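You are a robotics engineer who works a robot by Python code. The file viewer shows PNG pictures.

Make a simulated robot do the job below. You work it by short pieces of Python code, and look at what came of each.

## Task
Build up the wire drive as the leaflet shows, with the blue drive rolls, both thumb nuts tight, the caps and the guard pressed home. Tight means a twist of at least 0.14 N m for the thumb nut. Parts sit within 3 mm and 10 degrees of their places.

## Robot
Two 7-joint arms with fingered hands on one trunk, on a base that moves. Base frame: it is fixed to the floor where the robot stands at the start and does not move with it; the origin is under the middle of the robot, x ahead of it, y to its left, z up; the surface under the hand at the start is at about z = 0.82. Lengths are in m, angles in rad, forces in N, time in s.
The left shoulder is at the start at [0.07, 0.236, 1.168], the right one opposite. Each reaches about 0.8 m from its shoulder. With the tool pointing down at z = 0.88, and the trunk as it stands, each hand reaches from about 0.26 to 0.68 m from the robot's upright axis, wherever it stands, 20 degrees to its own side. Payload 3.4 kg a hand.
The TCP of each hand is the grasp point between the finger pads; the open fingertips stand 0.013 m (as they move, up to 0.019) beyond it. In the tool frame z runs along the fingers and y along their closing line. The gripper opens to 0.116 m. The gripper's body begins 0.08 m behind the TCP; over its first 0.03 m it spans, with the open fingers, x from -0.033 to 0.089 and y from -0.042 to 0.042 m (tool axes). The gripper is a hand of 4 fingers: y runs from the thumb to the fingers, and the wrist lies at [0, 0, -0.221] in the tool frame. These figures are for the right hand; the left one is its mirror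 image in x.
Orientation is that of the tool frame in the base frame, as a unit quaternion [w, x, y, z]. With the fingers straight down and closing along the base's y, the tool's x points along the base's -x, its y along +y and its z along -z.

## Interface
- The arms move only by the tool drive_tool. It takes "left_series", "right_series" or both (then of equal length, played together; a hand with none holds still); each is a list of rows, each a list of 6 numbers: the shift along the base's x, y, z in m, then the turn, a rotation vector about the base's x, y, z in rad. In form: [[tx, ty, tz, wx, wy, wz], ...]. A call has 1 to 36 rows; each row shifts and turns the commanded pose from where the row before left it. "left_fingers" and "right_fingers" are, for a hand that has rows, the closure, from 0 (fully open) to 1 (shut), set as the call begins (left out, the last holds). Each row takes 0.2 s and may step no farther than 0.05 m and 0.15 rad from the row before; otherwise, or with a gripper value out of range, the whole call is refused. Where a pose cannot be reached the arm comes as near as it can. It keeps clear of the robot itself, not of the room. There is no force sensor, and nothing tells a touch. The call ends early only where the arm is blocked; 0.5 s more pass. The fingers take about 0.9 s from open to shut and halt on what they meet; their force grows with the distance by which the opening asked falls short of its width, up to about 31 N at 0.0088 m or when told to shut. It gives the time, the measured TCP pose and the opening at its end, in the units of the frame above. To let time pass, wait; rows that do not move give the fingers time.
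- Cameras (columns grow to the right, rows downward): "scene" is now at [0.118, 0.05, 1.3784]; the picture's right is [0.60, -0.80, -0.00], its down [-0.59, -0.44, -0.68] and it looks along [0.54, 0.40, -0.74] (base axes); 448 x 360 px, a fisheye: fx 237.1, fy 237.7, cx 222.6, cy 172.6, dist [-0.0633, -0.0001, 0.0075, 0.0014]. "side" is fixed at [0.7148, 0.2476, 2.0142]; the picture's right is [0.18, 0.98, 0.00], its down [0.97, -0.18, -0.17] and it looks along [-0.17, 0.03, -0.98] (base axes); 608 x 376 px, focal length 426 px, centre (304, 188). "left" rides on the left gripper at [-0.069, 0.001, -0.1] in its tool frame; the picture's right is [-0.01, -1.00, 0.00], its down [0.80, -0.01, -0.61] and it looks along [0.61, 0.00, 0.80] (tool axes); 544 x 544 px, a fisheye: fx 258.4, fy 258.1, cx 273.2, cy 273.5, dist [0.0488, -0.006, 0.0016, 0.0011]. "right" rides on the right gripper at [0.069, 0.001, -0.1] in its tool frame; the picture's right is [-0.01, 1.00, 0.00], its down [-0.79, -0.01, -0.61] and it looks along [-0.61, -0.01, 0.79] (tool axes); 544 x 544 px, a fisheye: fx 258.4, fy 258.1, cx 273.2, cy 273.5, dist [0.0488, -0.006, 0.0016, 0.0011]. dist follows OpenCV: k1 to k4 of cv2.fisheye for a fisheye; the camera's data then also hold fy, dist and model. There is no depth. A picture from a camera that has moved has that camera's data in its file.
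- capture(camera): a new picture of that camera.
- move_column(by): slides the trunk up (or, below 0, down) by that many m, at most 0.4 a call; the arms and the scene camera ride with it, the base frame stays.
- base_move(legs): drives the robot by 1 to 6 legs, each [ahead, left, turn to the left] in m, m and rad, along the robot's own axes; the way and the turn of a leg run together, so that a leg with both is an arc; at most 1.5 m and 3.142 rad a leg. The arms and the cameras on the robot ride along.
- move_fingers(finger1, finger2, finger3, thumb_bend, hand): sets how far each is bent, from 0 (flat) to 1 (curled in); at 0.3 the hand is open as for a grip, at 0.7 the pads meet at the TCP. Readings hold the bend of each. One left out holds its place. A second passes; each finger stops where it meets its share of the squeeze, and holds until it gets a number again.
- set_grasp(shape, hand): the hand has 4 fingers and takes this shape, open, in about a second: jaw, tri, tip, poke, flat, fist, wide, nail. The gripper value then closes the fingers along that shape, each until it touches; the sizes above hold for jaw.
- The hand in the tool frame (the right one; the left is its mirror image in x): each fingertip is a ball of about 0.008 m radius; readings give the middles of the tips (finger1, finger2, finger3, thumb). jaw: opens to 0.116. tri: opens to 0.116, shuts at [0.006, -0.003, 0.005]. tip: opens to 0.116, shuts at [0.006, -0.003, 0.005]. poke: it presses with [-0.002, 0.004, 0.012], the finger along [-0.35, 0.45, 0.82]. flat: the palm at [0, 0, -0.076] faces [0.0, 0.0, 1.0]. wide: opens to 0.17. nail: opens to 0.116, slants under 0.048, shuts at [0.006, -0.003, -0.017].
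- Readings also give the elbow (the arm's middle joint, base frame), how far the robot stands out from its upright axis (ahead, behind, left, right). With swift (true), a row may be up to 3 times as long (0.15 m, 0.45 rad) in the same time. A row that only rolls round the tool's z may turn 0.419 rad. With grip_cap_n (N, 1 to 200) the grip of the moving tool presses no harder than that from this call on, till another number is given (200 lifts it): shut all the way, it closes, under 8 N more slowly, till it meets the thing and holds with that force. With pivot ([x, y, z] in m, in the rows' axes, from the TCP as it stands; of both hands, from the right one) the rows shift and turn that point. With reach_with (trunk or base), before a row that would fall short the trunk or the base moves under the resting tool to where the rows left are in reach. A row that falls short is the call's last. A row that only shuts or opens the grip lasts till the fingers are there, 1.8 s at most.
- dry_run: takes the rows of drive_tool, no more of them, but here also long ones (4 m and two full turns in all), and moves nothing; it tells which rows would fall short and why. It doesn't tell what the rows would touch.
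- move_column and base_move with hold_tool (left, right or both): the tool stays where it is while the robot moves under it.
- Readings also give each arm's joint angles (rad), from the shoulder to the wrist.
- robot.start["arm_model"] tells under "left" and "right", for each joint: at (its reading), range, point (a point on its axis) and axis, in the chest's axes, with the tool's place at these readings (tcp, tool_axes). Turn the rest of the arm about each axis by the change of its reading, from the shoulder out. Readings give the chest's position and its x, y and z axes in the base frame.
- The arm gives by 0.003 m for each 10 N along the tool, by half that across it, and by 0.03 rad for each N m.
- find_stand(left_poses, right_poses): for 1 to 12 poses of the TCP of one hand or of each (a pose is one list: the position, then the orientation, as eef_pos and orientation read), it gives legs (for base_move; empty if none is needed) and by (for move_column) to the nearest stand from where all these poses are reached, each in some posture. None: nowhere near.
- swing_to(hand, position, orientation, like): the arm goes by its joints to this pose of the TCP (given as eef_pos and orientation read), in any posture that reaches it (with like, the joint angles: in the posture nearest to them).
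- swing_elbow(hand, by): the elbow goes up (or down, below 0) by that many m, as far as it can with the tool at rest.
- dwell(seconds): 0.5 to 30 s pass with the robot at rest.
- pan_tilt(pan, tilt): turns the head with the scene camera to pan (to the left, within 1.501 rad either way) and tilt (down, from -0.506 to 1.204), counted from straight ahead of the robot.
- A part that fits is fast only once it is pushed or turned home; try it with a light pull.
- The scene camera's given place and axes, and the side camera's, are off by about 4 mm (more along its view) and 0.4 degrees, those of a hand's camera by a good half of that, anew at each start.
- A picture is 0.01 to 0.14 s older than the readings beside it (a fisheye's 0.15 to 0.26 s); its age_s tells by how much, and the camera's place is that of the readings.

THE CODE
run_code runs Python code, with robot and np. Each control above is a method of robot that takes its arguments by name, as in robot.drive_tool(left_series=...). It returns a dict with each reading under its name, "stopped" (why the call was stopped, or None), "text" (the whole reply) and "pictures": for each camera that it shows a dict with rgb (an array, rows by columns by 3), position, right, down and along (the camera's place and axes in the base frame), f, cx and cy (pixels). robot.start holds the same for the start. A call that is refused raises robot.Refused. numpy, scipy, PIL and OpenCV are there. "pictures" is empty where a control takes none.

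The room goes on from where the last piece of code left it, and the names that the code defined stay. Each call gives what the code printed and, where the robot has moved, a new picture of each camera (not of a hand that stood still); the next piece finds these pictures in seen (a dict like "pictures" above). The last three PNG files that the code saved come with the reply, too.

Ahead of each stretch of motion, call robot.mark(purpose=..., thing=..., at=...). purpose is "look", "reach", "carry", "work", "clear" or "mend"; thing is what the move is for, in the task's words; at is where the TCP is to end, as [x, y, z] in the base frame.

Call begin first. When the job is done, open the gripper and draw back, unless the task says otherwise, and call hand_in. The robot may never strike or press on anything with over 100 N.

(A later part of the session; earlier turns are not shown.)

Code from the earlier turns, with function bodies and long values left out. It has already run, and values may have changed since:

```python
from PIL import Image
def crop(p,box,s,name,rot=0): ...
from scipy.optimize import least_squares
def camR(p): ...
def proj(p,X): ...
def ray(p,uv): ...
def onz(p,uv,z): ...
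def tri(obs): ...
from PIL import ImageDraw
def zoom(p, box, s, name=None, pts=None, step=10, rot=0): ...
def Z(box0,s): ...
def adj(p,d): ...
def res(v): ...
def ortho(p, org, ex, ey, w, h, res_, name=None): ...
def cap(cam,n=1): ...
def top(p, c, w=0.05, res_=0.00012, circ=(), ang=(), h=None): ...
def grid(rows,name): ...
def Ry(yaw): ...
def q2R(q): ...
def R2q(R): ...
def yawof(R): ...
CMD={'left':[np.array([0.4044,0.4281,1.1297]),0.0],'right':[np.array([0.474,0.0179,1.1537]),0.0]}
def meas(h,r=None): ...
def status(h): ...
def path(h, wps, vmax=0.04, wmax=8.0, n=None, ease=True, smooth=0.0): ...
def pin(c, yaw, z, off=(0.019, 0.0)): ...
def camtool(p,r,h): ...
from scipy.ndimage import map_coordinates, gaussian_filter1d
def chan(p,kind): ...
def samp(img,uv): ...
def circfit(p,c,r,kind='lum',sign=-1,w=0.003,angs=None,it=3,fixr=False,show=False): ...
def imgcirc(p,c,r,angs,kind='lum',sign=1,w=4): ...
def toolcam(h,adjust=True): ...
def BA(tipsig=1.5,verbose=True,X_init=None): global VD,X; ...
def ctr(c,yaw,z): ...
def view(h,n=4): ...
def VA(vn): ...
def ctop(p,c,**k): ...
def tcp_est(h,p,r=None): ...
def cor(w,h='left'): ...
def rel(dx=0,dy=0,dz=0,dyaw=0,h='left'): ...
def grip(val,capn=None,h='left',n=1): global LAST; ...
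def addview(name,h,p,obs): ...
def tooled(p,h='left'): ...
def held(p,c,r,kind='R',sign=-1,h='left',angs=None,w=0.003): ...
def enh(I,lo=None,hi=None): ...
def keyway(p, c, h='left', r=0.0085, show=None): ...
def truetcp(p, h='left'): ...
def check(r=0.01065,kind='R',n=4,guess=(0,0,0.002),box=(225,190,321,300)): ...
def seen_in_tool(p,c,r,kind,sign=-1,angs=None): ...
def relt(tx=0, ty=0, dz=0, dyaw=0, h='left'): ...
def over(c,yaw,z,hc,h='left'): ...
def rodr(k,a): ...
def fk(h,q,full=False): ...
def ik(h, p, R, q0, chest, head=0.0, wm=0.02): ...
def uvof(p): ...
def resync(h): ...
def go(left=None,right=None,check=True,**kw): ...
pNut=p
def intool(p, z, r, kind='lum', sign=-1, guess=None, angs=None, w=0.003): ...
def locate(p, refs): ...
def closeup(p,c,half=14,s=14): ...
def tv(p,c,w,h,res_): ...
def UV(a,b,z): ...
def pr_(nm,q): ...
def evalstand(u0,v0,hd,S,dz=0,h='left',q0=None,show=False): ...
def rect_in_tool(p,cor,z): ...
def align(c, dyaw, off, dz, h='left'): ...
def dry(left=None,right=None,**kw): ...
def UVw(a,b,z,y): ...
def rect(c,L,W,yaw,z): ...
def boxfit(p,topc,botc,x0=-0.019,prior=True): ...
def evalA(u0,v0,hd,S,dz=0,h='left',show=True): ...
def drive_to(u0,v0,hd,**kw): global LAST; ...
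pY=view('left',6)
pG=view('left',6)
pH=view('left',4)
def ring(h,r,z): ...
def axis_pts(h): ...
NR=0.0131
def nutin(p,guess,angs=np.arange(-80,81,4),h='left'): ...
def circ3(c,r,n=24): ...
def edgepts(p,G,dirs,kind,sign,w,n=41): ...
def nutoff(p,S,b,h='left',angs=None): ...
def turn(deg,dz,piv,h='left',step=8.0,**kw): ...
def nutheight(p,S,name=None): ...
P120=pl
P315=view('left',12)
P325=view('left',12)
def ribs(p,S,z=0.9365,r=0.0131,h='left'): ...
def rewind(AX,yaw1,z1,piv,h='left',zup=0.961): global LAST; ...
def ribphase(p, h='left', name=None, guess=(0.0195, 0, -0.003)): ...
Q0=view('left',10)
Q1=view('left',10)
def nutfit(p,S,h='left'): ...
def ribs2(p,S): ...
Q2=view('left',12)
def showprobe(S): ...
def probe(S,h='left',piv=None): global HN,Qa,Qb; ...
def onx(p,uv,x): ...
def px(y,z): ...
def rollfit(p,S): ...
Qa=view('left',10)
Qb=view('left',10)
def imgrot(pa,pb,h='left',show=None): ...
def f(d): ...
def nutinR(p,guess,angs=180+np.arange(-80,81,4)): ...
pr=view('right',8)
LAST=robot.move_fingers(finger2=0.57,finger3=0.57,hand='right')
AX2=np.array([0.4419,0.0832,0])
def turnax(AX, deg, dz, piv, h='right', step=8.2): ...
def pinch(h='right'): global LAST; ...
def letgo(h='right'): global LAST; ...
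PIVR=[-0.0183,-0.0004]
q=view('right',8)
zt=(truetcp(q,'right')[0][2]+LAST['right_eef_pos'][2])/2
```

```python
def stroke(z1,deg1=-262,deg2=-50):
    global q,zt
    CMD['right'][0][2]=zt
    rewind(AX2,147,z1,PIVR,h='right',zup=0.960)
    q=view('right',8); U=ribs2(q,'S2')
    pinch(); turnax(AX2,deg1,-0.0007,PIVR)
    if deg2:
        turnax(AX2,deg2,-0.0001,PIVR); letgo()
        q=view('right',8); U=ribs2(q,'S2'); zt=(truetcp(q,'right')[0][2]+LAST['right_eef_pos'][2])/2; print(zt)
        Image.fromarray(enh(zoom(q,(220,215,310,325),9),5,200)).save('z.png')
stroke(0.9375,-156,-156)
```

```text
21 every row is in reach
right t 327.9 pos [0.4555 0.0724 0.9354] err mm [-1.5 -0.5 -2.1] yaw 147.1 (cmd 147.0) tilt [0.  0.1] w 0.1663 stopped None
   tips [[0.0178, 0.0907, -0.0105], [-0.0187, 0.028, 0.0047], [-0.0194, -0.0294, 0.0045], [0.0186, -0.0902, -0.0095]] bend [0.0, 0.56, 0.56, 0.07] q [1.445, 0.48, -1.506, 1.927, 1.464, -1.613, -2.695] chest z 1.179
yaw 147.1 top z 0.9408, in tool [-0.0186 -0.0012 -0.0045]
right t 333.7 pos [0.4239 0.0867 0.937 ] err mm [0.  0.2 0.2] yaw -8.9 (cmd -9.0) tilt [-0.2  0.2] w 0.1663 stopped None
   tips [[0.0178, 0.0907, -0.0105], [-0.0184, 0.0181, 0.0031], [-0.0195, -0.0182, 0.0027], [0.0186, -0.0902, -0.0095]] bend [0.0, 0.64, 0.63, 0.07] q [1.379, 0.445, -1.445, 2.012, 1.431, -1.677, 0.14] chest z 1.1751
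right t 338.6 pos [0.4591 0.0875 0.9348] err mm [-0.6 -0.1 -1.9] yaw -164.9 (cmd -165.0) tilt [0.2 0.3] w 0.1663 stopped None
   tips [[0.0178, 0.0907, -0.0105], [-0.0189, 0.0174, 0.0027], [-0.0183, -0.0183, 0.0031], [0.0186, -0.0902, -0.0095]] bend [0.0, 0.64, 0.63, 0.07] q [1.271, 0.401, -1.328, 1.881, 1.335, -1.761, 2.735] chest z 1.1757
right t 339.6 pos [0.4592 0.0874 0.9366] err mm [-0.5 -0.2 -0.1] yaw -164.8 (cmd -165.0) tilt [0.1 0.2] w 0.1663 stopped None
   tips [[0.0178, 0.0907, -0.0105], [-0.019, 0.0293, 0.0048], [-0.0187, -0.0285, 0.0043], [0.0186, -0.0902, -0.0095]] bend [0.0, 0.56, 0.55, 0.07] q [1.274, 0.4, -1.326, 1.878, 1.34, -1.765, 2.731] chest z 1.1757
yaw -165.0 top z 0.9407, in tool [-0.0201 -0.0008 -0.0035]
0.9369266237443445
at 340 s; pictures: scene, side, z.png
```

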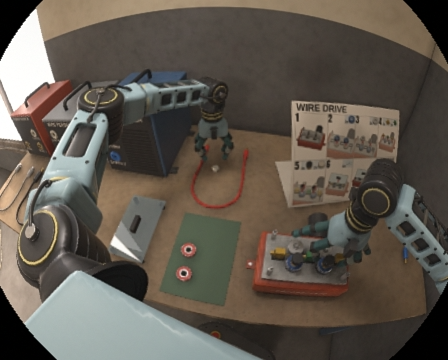

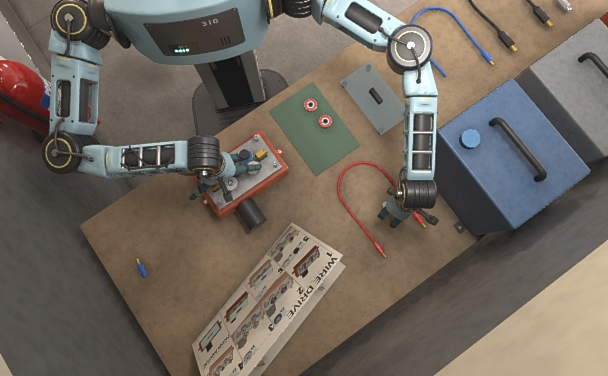

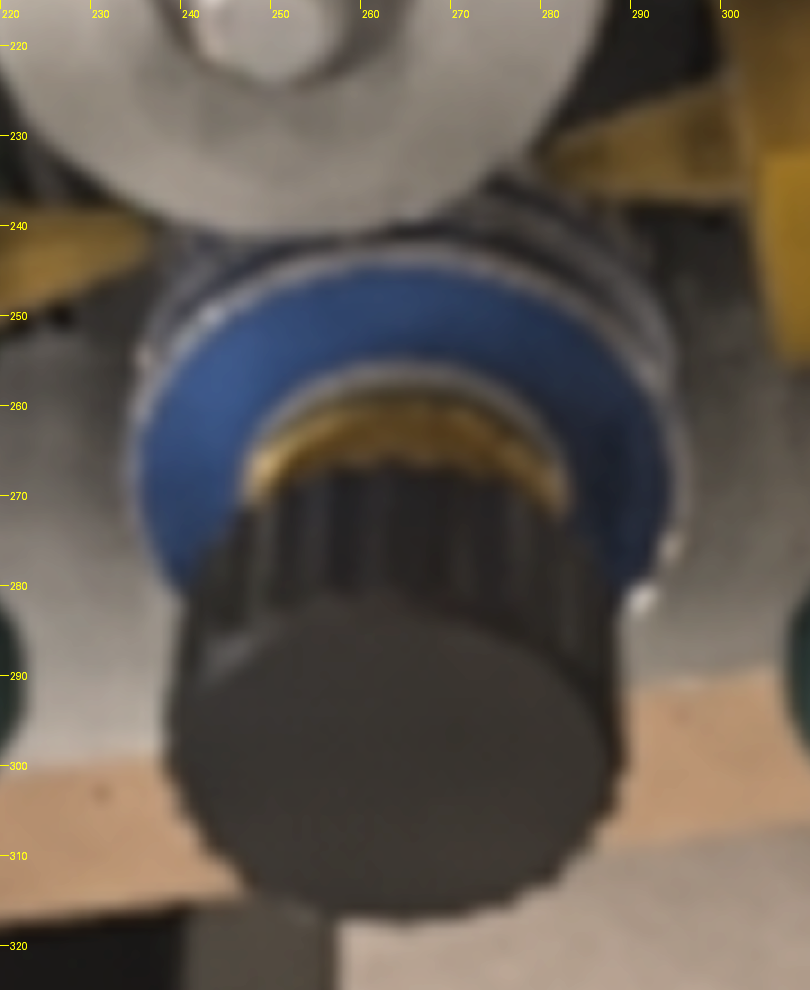

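```python
print(LAST['right_elbow'])
stroke(0.9368,-156,-156); print(LAST['right_elbow'])
```

```text
[0.3845, -0.2082, 1.1082]
21 every row is in reach
right t 344.4 pos [0.4584 0.0722 0.9349] err mm [ 1.4 -0.7 -1.9] yaw 147.4 (cmd 147.0) tilt [-0.1 -0.2] w 0.1663 stopped None
   tips [[0.0178, 0.0907, -0.0105], [-0.0193, 0.0278, 0.0052], [-0.0187, -0.0292, 0.0047], [0.0186, -0.0902, -0.0095]] bend [0.0, 0.56, 0.56, 0.07] q [1.431, 0.473, -1.487, 1.915, 1.459, -1.635, -2.705] chest z 1.1779
yaw 147.4 top z 0.9402, in tool [-0.0198 -0.001  -0.0042]
right t 350.3 pos [0.4229 0.0867 0.9349] err mm [-1.   0.2 -1.2] yaw -8.9 (cmd -9.0) tilt [-0.1  0. ] w 0.1663 stopped None
   tips [[0.0178, 0.0907, -0.0105], [-0.0184, 0.0173, 0.0038], [-0.0192, -0.0179, 0.0043], [0.0186, -0.0902, -0.0095]] bend [0.0, 0.64, 0.63, 0.07] q [1.354, 0.438, -1.426, 2.007, 1.414, -1.696, 0.134] chest z 1.1743
right t 355.3 pos [0.46   0.0889 0.9359] err mm [ 0.3  1.3 -0.1] yaw -164.7 (cmd -165.0) tilt [-0.1 -0. ] w 0.1663 stopped None
   tips [[0.0178, 0.0907, -0.0105], [-0.0182, 0.0171, 0.0032], [-0.0183, -0.0181, 0.0041], [0.0186, -0.0902, -0.0095]] bend [0.0, 0.64, 0.63, 0.07] q [1.274, 0.396, -1.323, 1.874, 1.342, -1.772, 2.726] chest z 1.1732
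right t 356.4 pos [0.4601 0.088  0.9353] err mm [ 0.4  0.4 -0.7] yaw -164.7 (cmd -165.0) tilt [-0.1 -0.1] w 0.1663 stopped None
   tips [[0.0178, 0.0907, -0.0105], [-0.0185, 0.0284, 0.0046], [-0.019, -0.029, 0.0047], [0.0186, -0.0902, -0.0095]] bend [0.0, 0.56, 0.56, 0.07] q [1.276, 0.393, -1.321, 1.871, 1.344, -1.775, 2.726] chest z 1.1733
yaw -164.6 top z 0.9391, in tool [-0.0189 -0.0009 -0.0042]
0.935063056281382
[0.385, -0.2063, 1.1052]
at 356 s; pictures: scene, side, z.png
```

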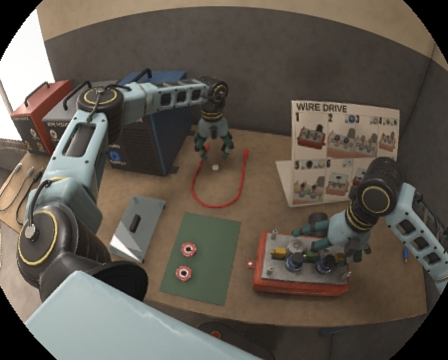

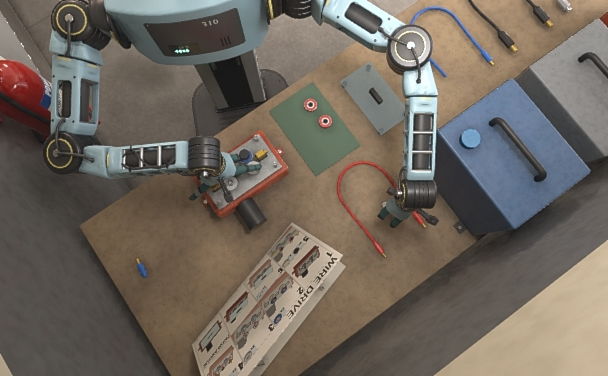

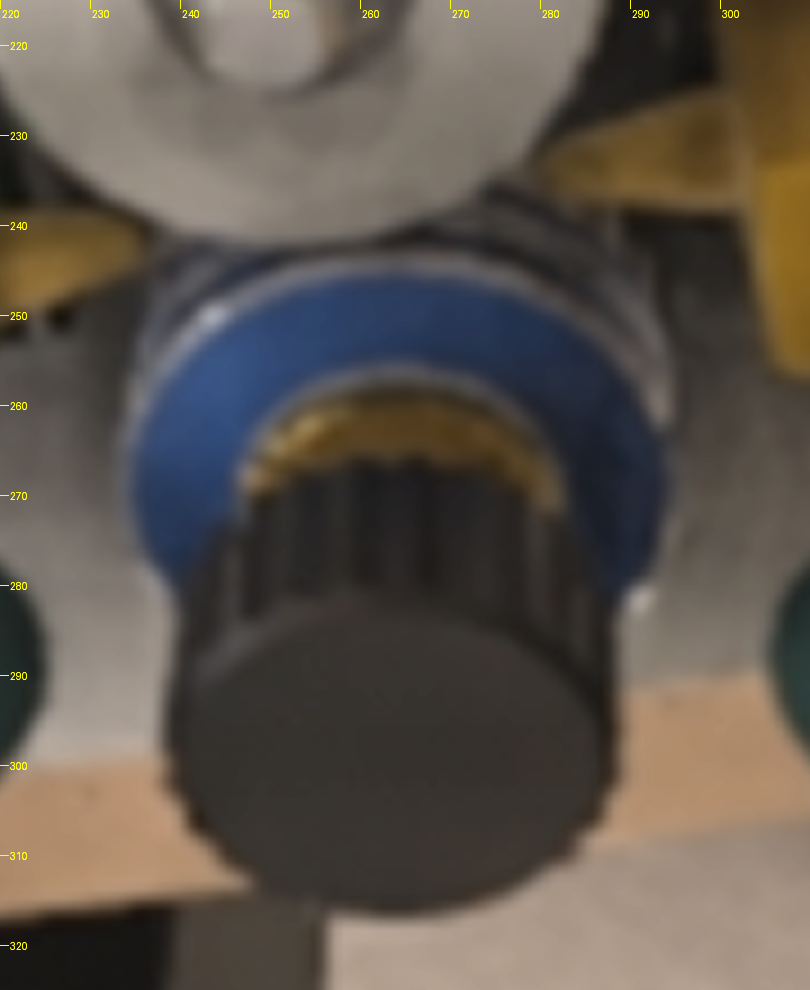

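```python
def phase(p,h='right',show=False):
    tp=tooled(p,h); s=1 if h=='left' else -1; base=0 if h=='left' else 180
    # centre from the far edge of the knob's top
    c=np.array([s*0.0195,0,-0.004]); a=np.radians(base+np.arange(-50,51,2)); dirs=np.stack([np.cos(a),np.sin(a),0*a],1)
    for w in (0.005,0.002):
        E=onz(tp,edgepts(tp,c+0.0125*dirs,dirs,'lum',0,w,81),c[2])
        f=least_squares(lambda q:(np.linalg.norm(E[:,:2]-q,axis=1)-0.0125)*1e3,c[:2],loss='cauchy',f_scale=0.2,x_scale=1e-3); c[:2]=f.x
    a=np.radians(base+180+np.arange(-37.5,37.51,0.25)); dirs=np.stack([np.cos(a),np.sin(a),0*a],1)
    zs=c[2]+np.linspace(0.008,0.016,81); G=c[None,None,:]*[1,1,0]+NR*dirs[:,None,:]+zs[None,:,None]*[0,0,1]
    U=samp(chan(p,'R')-0.5*chan(p,'B'),proj(tp,G)); g=np.clip(gaussian_filter1d(np.log(np.maximum(U,5)),3,axis=1,order=1,mode='nearest'),0,None)**2
    e=(g*zs).sum(1)/g.sum(1); x=a-a.mean(); e=e-np.polyval(np.polyfit(x,e,3),x)
    F=np.sum(np.hanning(len(x))*e*np.exp(-24j*x))/np.hanning(len(x)).sum()*2
    ph=(np.degrees(np.angle(F))/24)%15
    print('centre',c[:2].round(4),'rib phase %.1f deg, amp %.2f mm'%(ph,abs(F)*1e3)); return ph
for p_ in (P315,P325,Q1,Q2,Qa,Qb): phase(p_,'left')
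CMD['right'][0][2]=zt
rewind(AX2,147,0.9358,PIVR,h='right',zup=0.959)
pinch(); Rs=[view('right',10)]; phase(Rs[-1])
turnax(AX2,-172.5,-0.0005,PIVR); Rs.append(view('right',10)); phase(Rs[-1])
grid([[enh(zoom(q,(230,250,300,325),8),15,110) for q in Rs]],'z.png')
```

```text
centre [ 0.0224 -0.0001] rib phase 8.2 deg, amp 0.17 mm
centre [ 0.0227 -0.0002] rib phase 9.0 deg, amp 0.26 mm
centre [0.0203 0.0002] rib phase 4.0 deg, amp 0.27 mm
centre [0.0205 0.0002] rib phase 3.7 deg, amp 0.28 mm
centre [0.0229 0.0005] rib phase 10.7 deg, amp 0.25 mm
centre [0.0216 0.0006] rib phase 3.7 deg, amp 0.22 mm
21 every row is in reach
right t 361.4 pos [0.4566 0.0715 0.9378] err mm [-0.4 -1.4  2. ] yaw 147.5 (cmd 147.0) tilt [-0.1 -0.2] w 0.1663 stopped None
   tips [[0.0178, 0.0907, -0.0105], [-0.0185, 0.0284, 0.0046], [-0.0196, -0.0293, 0.0036], [0.0186, -0.0902, -0.0095]] bend [0.0, 0.56, 0.56, 0.07] q [1.452, 0.475, -1.503, 1.918, 1.473, -1.621, -2.704] chest z 1.176
centre [-0.0184 -0.0004] rib phase 11.3 deg, amp 0.24 mm
right t 367.6 pos [0.4257 0.0922 0.9376] err mm [0.1 0.8 2.3] yaw -25.1 (cmd -25.5) tilt [-0.4 -0. ] w 0.1663 stopped None
   tips [[0.0178, 0.0907, -0.0105], [-0.0182, 0.0161, 0.0034], [-0.0193, -0.0181, 0.0032], [0.0186, -0.0902, -0.0095]] bend [0.0, 0.64, 0.64, 0.07] q [1.344, 0.415, -1.414, 1.986, 1.408, -1.712, 0.415] chest z 1.1765
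centre [-0.0171 -0.0005] rib phase 11.5 deg, amp 0.24 mm
at 368 s; pictures: scene, right, side, z.png
```

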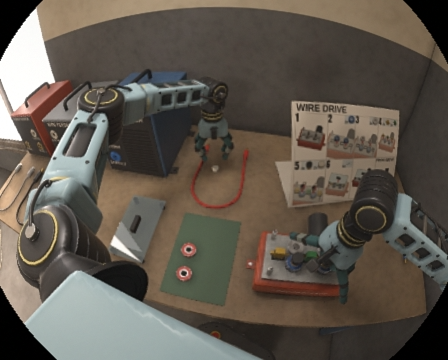

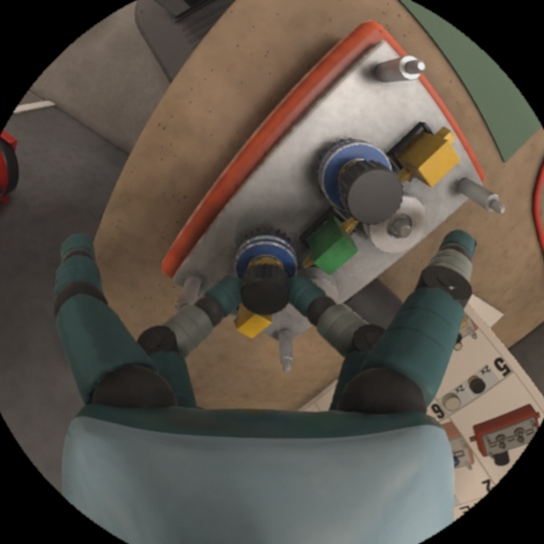

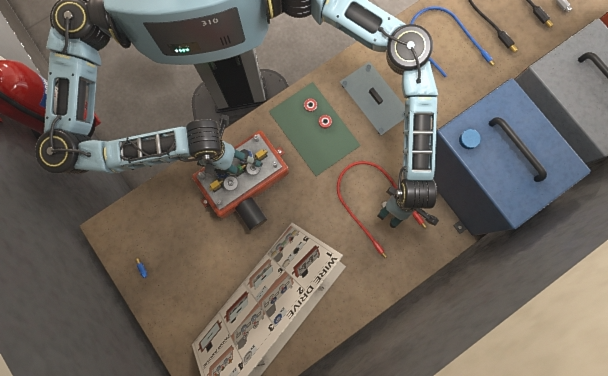

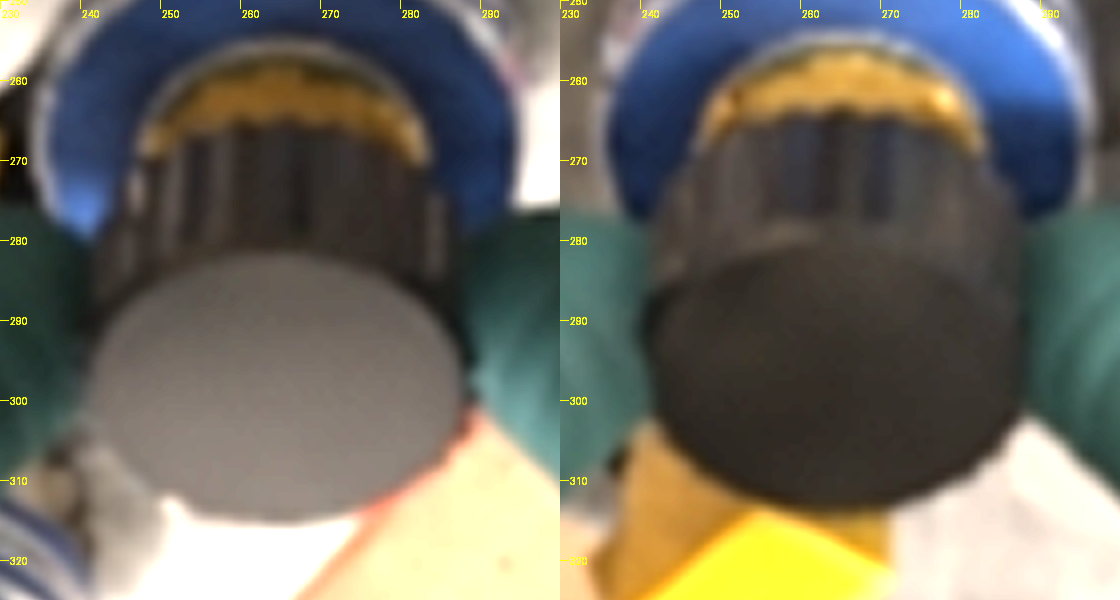

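```python
ph0=11.5
for k in range(3):
    turnax(AX2,-37.5,-0.0003,PIVR); Rs.append(view('right',10)); ph=phase(Rs[-1])
    d=(ph-ph0+7.5)%15-7.5; ph0=ph
    if abs(d)>2: print('slip',d); break
grid([[enh(zoom(q,(230,250,300,325),8),15,110) for q in Rs[-2:]]],'z.png')
```

```text
right t 369.4 pos [0.4329 0.0997 0.9384] err mm [-1.   0.   3.4] yaw -62.4 (cmd -63.0) tilt [-0.2 -0. ] w 0.1663 stopped None
   tips [[0.0178, 0.0907, -0.0105], [-0.0182, 0.0161, 0.0034], [-0.0193, -0.0181, 0.0032], [0.0186, -0.0902, -0.0095]] bend [0.0, 0.64, 0.63, 0.07] q [1.307, 0.375, -1.377, 1.934, 1.375, -1.744, 1.038] chest z 1.1765
centre [-0.0167 -0.001 ] rib phase 7.0 deg, amp 0.22 mm
slip -4.500299602615022
at 369 s; pictures: scene, right, side, z.png
```

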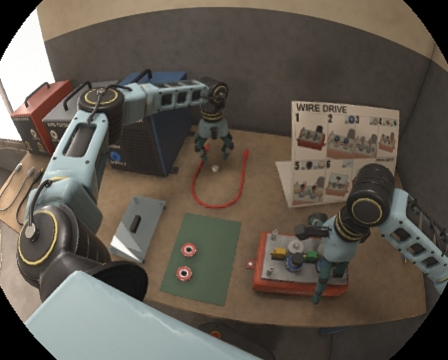

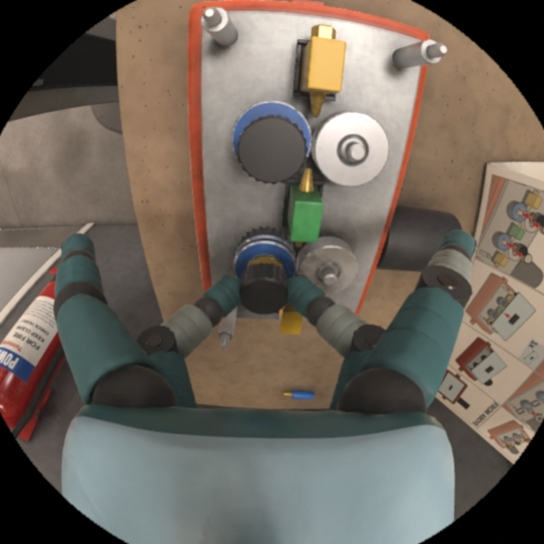

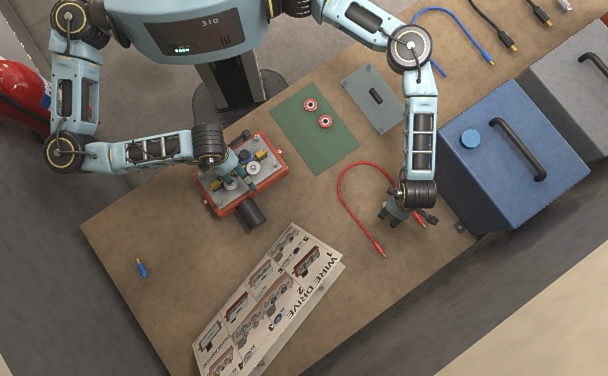

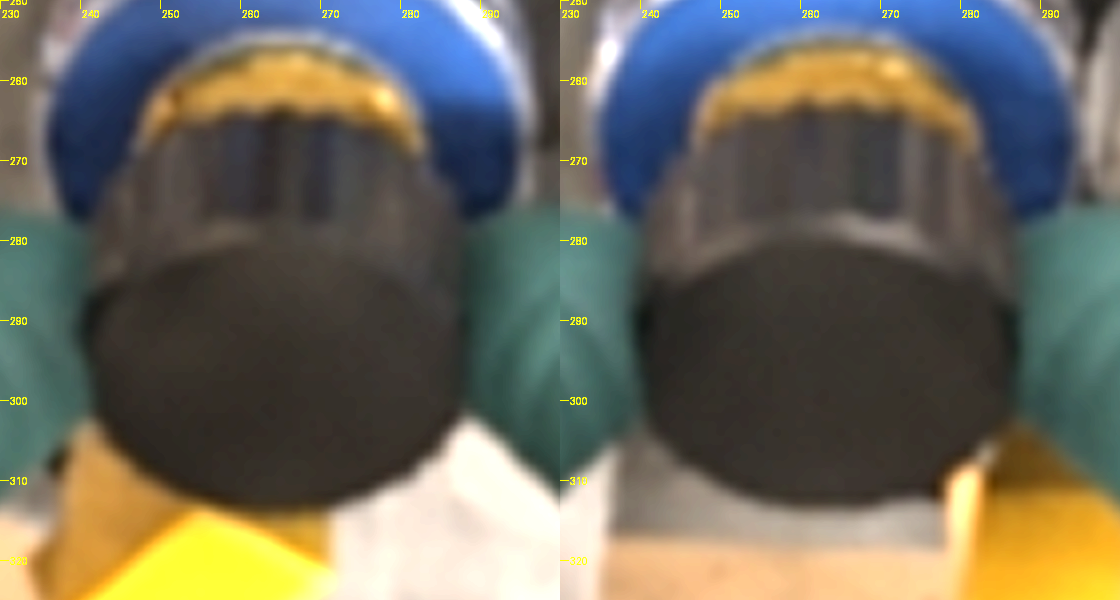

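```python
turnax(AX2,-15,-0.0003,PIVR,step=5); Rs.append(view('right',10)); phase(Rs[-1])
turnax(AX2,-7.5,0,PIVR,step=4); Rs.append(view('right',10)); phase(Rs[-1])
grid([[enh(zoom(q,(230,250,300,325),7),15,110) for q in Rs[-3:]]],'z.png')
```

```text
right t 371.0 pos [0.4391 0.0979 0.9358] err mm [ 0.6 -3.3  1.1] yaw -77.2 (cmd -78.0) tilt [-0.2 -0.3] w 0.1663 stopped None
   tips [[0.0178, 0.0907, -0.0105], [-0.0193, 0.0159, 0.0028], [-0.0191, -0.0194, 0.0025], [0.0186, -0.0902, -0.0095]] bend [0.0, 0.65, 0.63, 0.07] q [1.312, 0.368, -1.377, 1.913, 1.374, -1.745, 1.285] chest z 1.1759
centre [-0.0148 -0.0012] rib phase 4.0 deg, amp 0.26 mm
right t 372.3 pos [0.441  0.1015 0.9374] err mm [0.1 0.  2.7] yaw -84.9 (cmd -85.5) tilt [-0.1 -0.3] w 0.1663 stopped None
   tips [[0.0178, 0.0907, -0.0105], [-0.0193, 0.0159, 0.0028], [-0.0191, -0.0194, 0.0025], [0.0186, -0.0902, -0.0095]] bend [0.0, 0.65, 0.63, 0.07] q [1.304, 0.361, -1.368, 1.901, 1.367, -1.752, 1.41] chest z 1.1759
centre [-0.0158 -0.0013] rib phase 11.8 deg, amp 0.22 mm
at 372 s; pictures: scene, right, side, z.png
```

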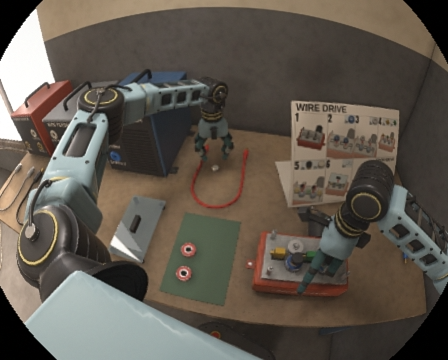

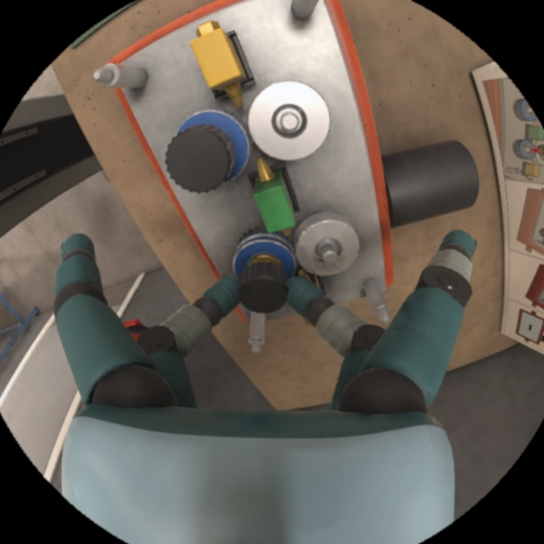

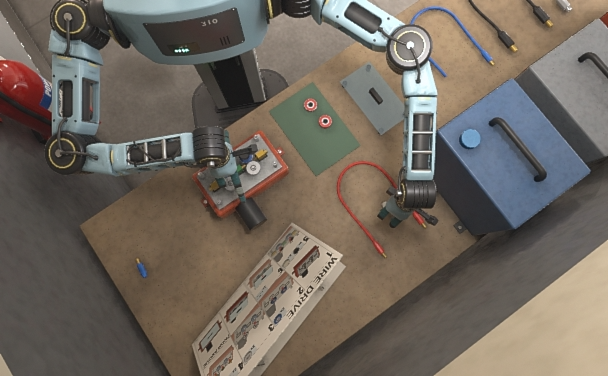

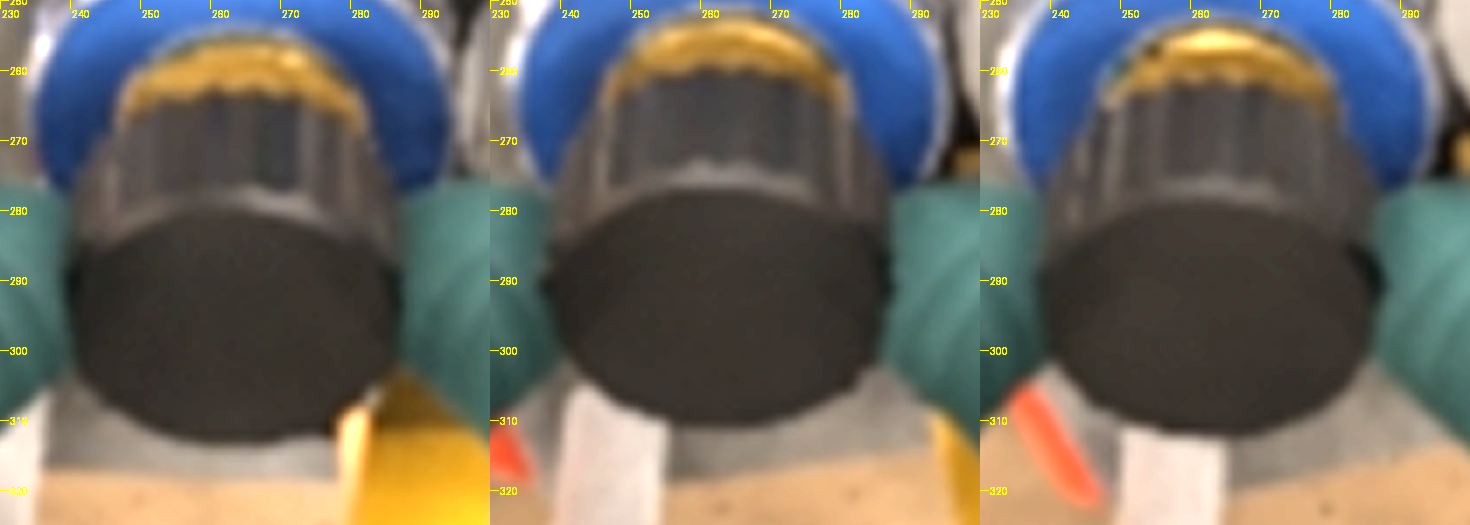

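```python
robot.mark(purpose='clear',thing='thumb nut',at=[0.57,-0.07,1.03])
letgo('right')
pb=view('right',10); imgrot(Rs[-1],pb,'right')
Image.fromarray(enh(zoom(pb,(220,215,310,325),9),5,200)).save('z.png')
```

```text
right t 373.3 pos [0.4416 0.1029 0.9362] err mm [0.7 1.4 1.5] yaw -85.1 (cmd -85.5) tilt [-0.2 -0.1] w 0.1663 stopped None
   tips [[0.0178, 0.0907, -0.0105], [-0.0195, 0.0287, 0.0036], [-0.0181, -0.0289, 0.0055], [0.0186, -0.0902, -0.0095]] bend [0.0, 0.56, 0.56, 0.07] q [1.302, 0.36, -1.368, 1.901, 1.365, -1.751, 1.414] chest z 1.1767
172 pts; shift mm [ 0.38  2.07 -0.64] turn deg [ 0.07  0.02 -0.95] med res 0.22
at 373 s; pictures: scene, side, z.png
```

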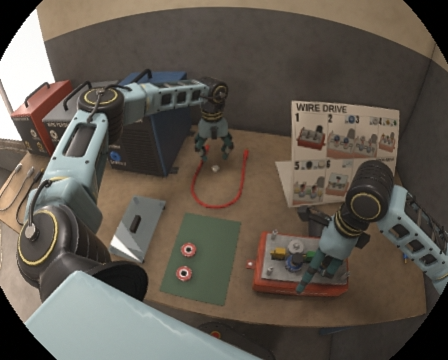

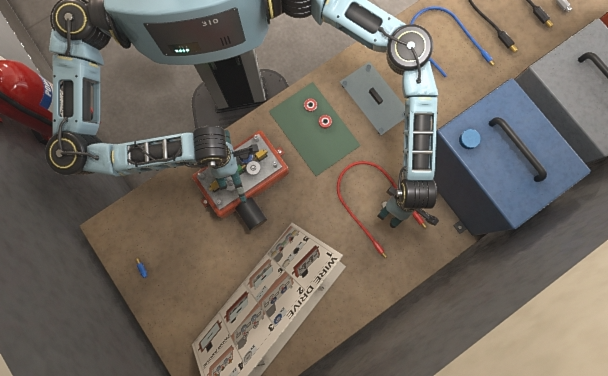

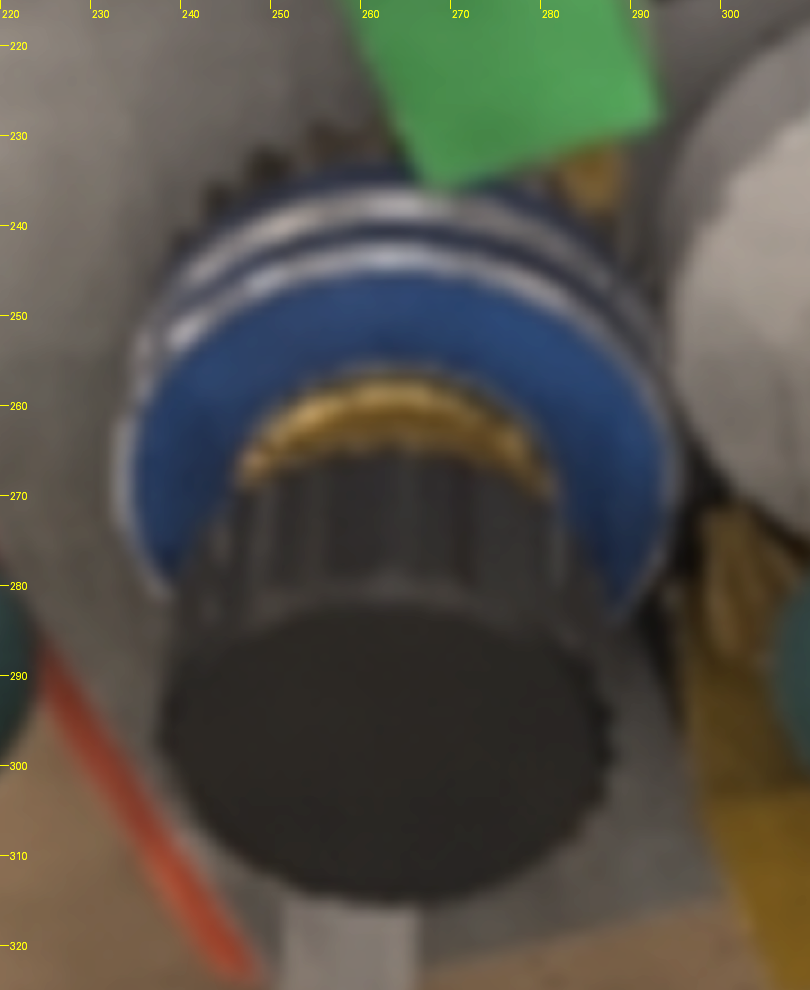

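```python
CMD['right'][0][2]=0.9365
pk=UVw(0.48,-0.36,1.0,-60)
robot.mark(purpose='clear',thing='thumb nut',at=[float(pk[0]),float(pk[1]),1.0])
go(right=[rel(0,0,0.03,0,'right'),rel(0.008,-0.015,0.055,2,'right'),pk],smooth=1.0,vmax=0.035)
pl=view('left',10); T,R=truetcp(pl); print(T)
for z in (0.827,0.829,0.831):
    c,r,e=circfit(pl,onz(pl,np.array([274.2,241.0]),z),0.0102,'B',-1,w=0.002)
    print(z,c,'r %.4f e %.2f'%(r,e),'bottom edge r %.4f'%np.linalg.norm((onz(pl,np.array([275,220.5]),0.82)-c)[:2]))
Image.fromarray(enh(zoom(pl,(245,205,305,265),14),10,200)).save('z.png')
```

```text
right t 376.6 pos [ 0.589  -0.1243  0.9979] err mm [ 2.1  0.5 -2.1] yaw -59.7 (cmd -60.0) tilt [-0.2 -0.1] w 0.1663 stopped None
   tips [[0.0178, 0.0907, -0.0105], [-0.0191, 0.0276, 0.0052], [-0.0181, -0.0289, 0.0055], [0.0186, -0.0902, -0.0095]] bend [0.0, 0.56, 0.56, 0.07] q [1.522, 0.796, -1.337, 1.524, 1.527, -1.768, 0.195] chest z 1.1689
[0.613  0.5191 0.875 ]
0.827 [0.5984 0.5052 0.827 ] r 0.0102 e 0.13 bottom edge r 0.0123
0.829 [0.5992 0.506  0.829 ] r 0.0101 e 0.13 bottom edge r 0.0111
0.831 [0.6001 0.5068 0.831 ] r 0.0100 e 0.12 bottom edge r 0.0100
at 377 s; pictures: scene, right, side, z.png
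```

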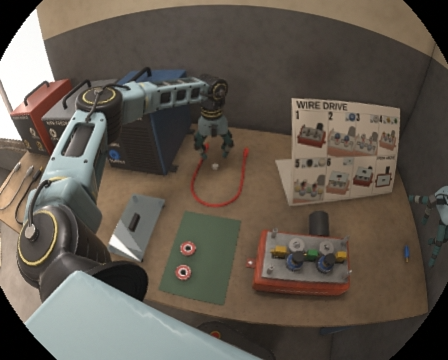

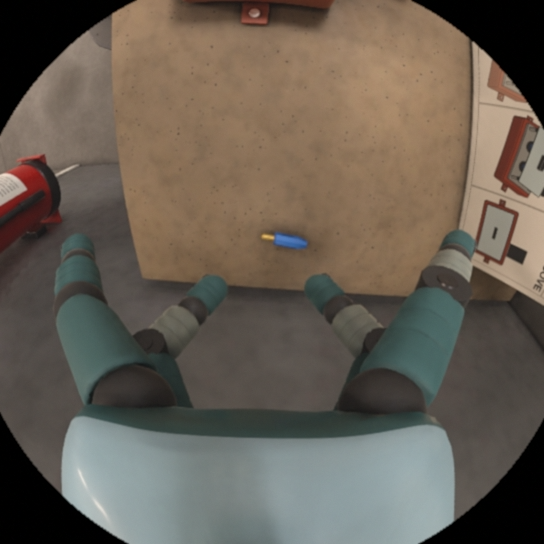

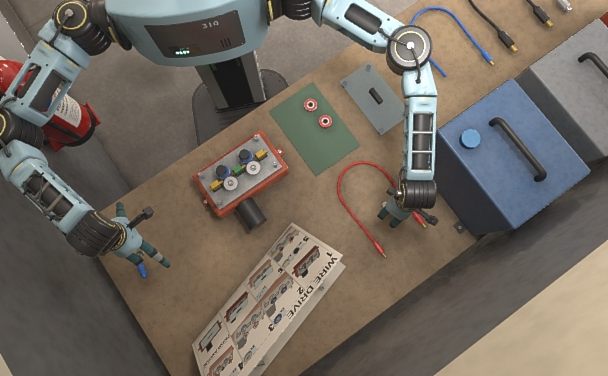

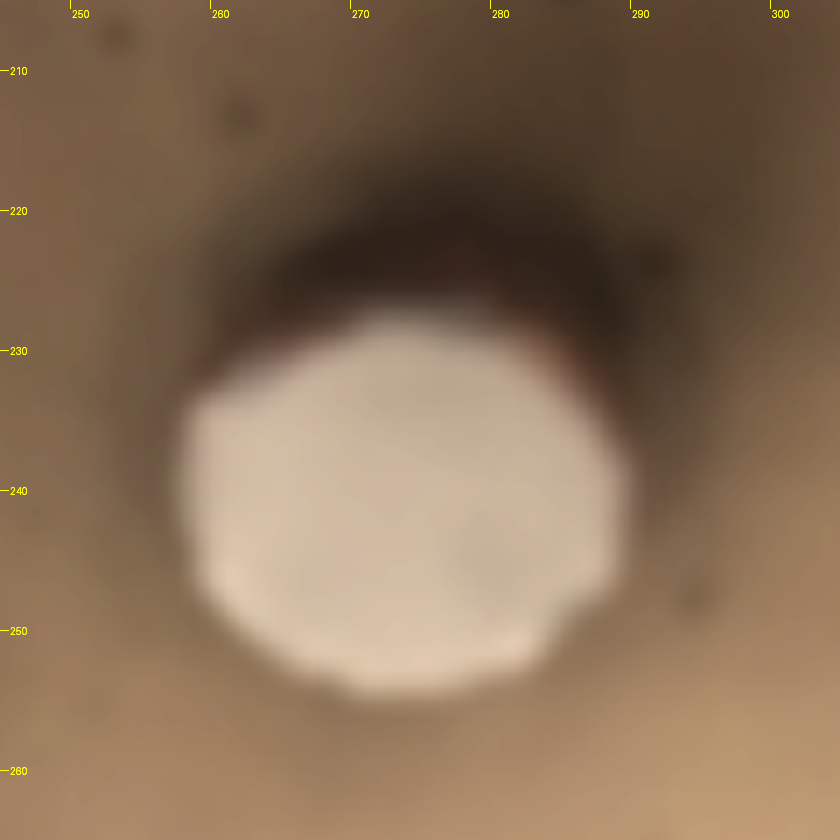

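```python
print('right elbow',LAST['right_elbow'],uvof(LAST['right_elbow']))
for z in (0.827,0.831):
    c1,r1,e=circfit(pl,onz(pl,np.array([274.2,241.0]),z),0.0102,'B',-1,w=0.002)
    c2,r2,e=circfit(pY,onz(pY,np.array([221,152.0]),z),0.0102,'B',-1,w=0.003)
    print(z,c1,c2,r2)
out=[]
for p_ in (pY,pNut,pG,pH,Q0,P120,q):
    for cc in (np.r_[0.5995,0.506,0.826],):
        u_=proj(p_,cc); d=np.linalg.norm(np.asarray(p_['position'])-cc)
        if 20<u_[0]<524 and 20<u_[1]<400 and np.hypot(*(u_-272))<268: print(u_,d); out.append(enh(zoom(p_,(int(u_[0])-20,int(u_[1])-20,int(u_[0])+20,int(u_[1])+20),9)))
grid([out],'z.png')
```

```text
right elbow [0.3437, -0.3013, 1.1657] [ 0.1851 -0.4179]
0.827 [0.5984 0.5052 0.827 ] [0.5975 0.506  0.827 ] 0.010702172090921221
0.831 [0.6001 0.5068 0.831 ] [0.5975 0.5049 0.831 ] 0.010540901414352011
[219.1588 149.7289] 0.267456334832254
[495.2409 229.7132] 0.25055253875436845
[475.9613 218.7741] 0.25322197942937985
at 377 s; pictures: z.png
```

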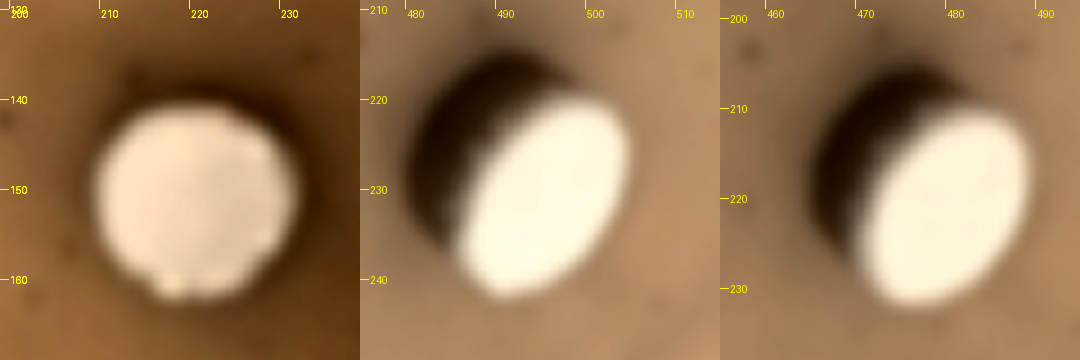

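```python
CH=0.0095; CR=0.0105
CA1,r,e=circfit(pl,onz(pl,np.array([274.2,241.0]),0.82+CH),0.0102,'B',-1,w=0.002)
d=CA1-(T+R.apply([0.019,0,0])); print(CA1,d)
robot.mark(purpose='reach',thing='cap',at=[float(CMD['left'][0][0]+d[0]),float(CMD['left'][0][1]+d[1]),0.828])
LAST=robot.set_grasp(shape='nail',hand='left'); status('left')
CMD['left'][0][2]=0.8752
go(left=[rel(d[0],d[1],-0.027)],vmax=0.007,lf=0.73)
pl=view('left',10); T,R=truetcp(pl); print(T)
tp=tooled(pl)
o=ortho(tp,[0.019,0,-0.005],[0,-1,0],[0,0,-1],0.10,0.07,0.000125)
I=Image.fromarray(enh(o,10,160)); D=ImageDraw.Draw(I)
for y in np.arange(-0.04,0.041,0.01):
    for z in np.arange(-0.03,0.021,0.01):
        a_,b_=400-y/0.000125,280+(z+0.005)/0.000125; D.ellipse([a_-1.5,b_-1.5,a_+1.5,b_+1.5],fill=(255,0,0) if abs(z)<1e-6 or abs(y)<1e-6 else (255,255,0))
I.save('u.png')
Image.fromarray(enh(zoom(pl,(190,170,360,340),6,pts=proj(tp,np.array(LAST['left_fingertips']))),5,170)).save('z.png')
```

```text
[0.5994 0.5062 0.8295] [ 0.0005 -0.0001 -0.0456]
left t 377.5 pos [0.6131 0.52   0.876 ] err mm [ 1.2  1.4 -2. ] yaw 42.1 (cmd 42.0) tilt [-0.1 -0.3] w 0.1152 stopped None
   tips [[-0.0189, 0.0652, 0.0058], [0.0186, 0.0637, 0.005], [0.0196, -0.0634, 0.0049], [-0.0189, -0.0651, 0.0048]] bend [0.31, 0.31, 0.31, 0.29] q [1.63, 0.932, -1.908, 1.155, -1.412, 1.319, -0.644] chest z 1.1689
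left t 379.9 pos [0.6115 0.5189 0.8483] err mm [-1.   0.4  0.1] yaw 42.1 (cmd 42.0) tilt [-0.1 -0.3] w 0.0318 stopped None
   tips [[-0.0187, 0.0244, -0.0181], [0.0193, 0.0241, -0.0179], [0.0192, -0.0235, -0.0188], [-0.0192, -0.0243, -0.0182]] bend [0.63, 0.63, 0.63, 0.48] q [1.574, 0.915, -1.909, 1.131, -1.415, 1.265, -0.651] chest z 1.1689
[0.6107 0.5185 0.85  ]
at 380 s; pictures: scene, left, side, u.png, z.png
```

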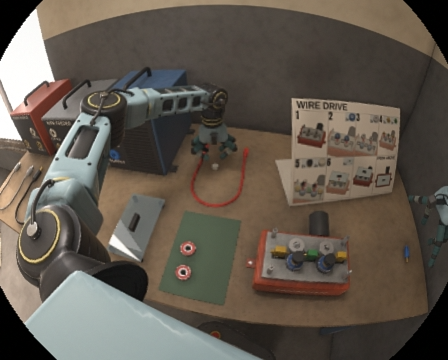

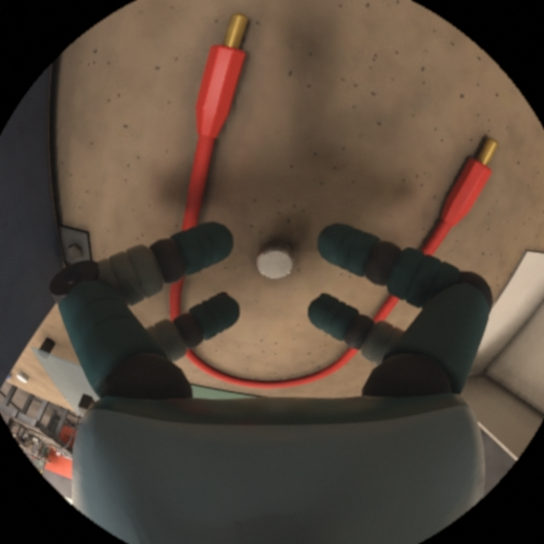

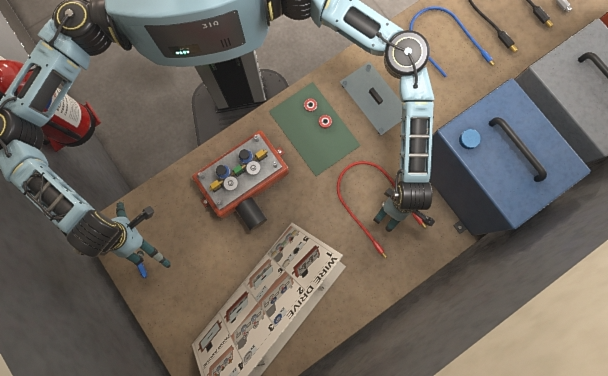

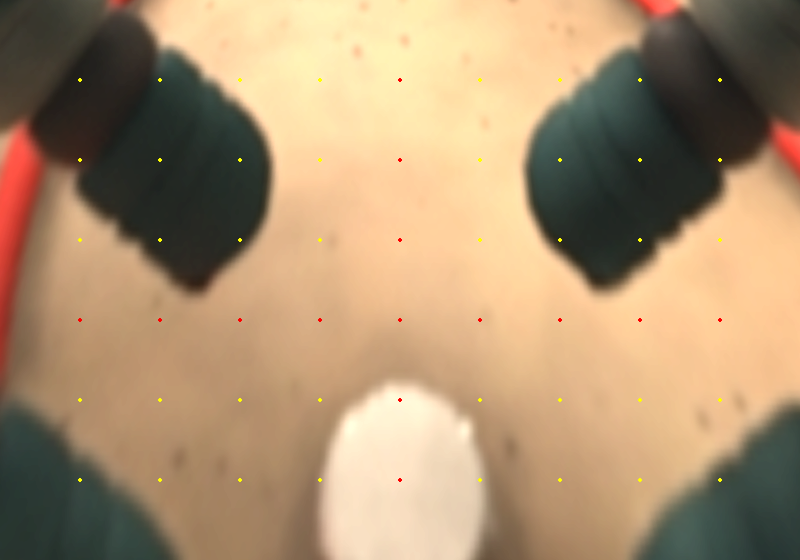

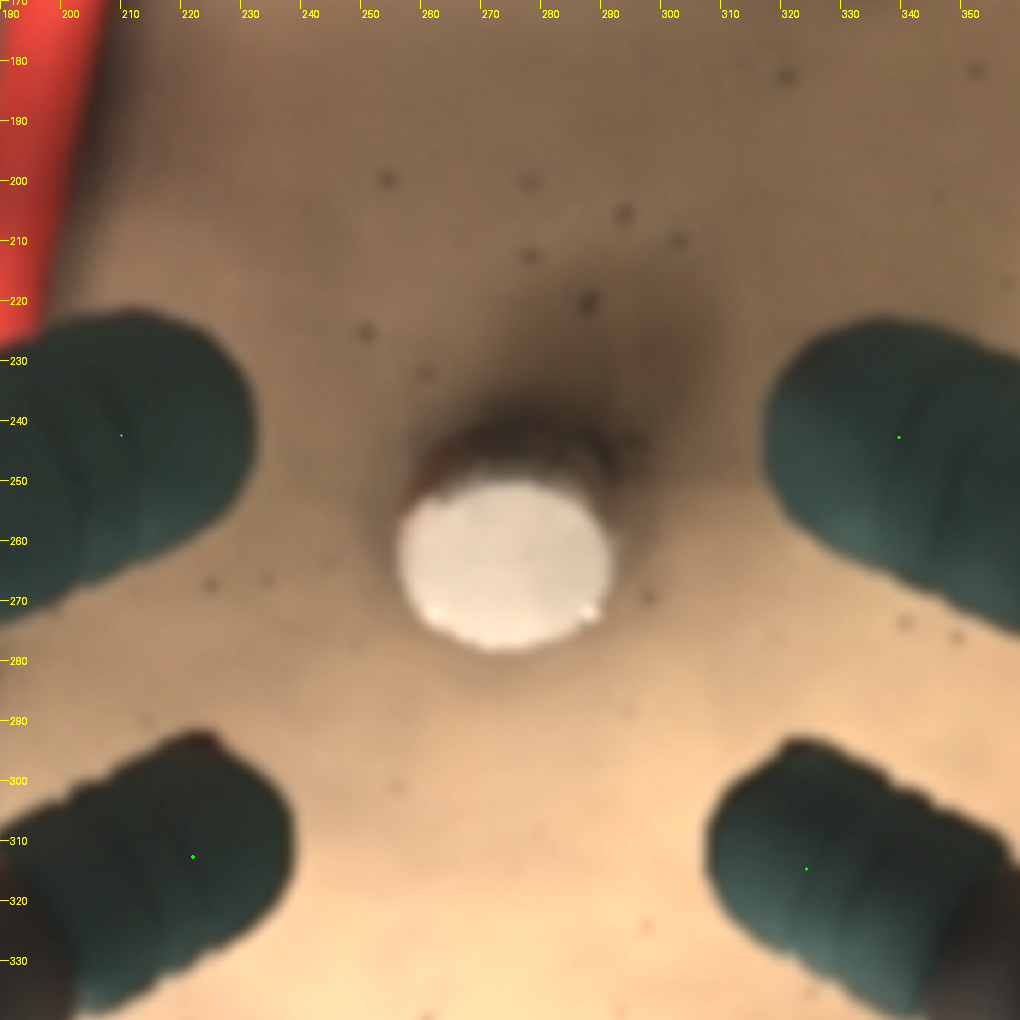

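```python
c,r,e=circfit(pl,CA1,0.0102,'B',-1,w=0.003); ct=R.inv().apply(c-T); print(c,r,e,ct)
d=c-(T+R.apply([0.0192,0.0002,0])); print(d)
go(left=[rel(d[0],d[1],-0.015),rel(d[0],d[1],0.8125-0.849)],vmax=0.009)
pl=view('left',10); T,R=truetcp(pl); print(T); tp=tooled(pl)
c,r,e=circfit(pl,CA1,0.0102,'B',-1,w=0.003); ct=R.inv().apply(c-T); print(c,r,e,ct)
Image.fromarray(enh(zoom(pl,(190,250,360,360),6,pts=np.r_[proj(tp,np.array(LAST['left_fingertips'])),proj(pl,circ3(c,r))]),5,170)).save('z.png')
```

```text
[0.5968 0.5052 0.8295] 0.009979381005532226 0.14261859206557773 [ 0.0191 -0.0005  0.0206]
[ 0.0005 -0.0006 -0.0206]
left t 381.9 pos [0.6124 0.5178 0.812 ] err mm [-0.5 -0.1  0.3] yaw 42.1 (cmd 42.0) tilt [-0.1 -0.3] w 0.0318 stopped None
   tips [[-0.0187, 0.0244, -0.0181], [0.0193, 0.0241, -0.0179], [0.0192, -0.0235, -0.0188], [-0.0192, -0.0243, -0.0182]] bend [0.63, 0.63, 0.63, 0.48] q [1.491, 0.873, -1.909, 1.065, -1.41, 1.194, -0.672] chest z 1.1689
[0.6126 0.5181 0.8119]
[0.5992 0.5074 0.8295] 0.009541107089776176 0.07997286611720854 [ 0.0173  0.001  -0.0175]
at 382 s; pictures: scene, left, side, z.png
```

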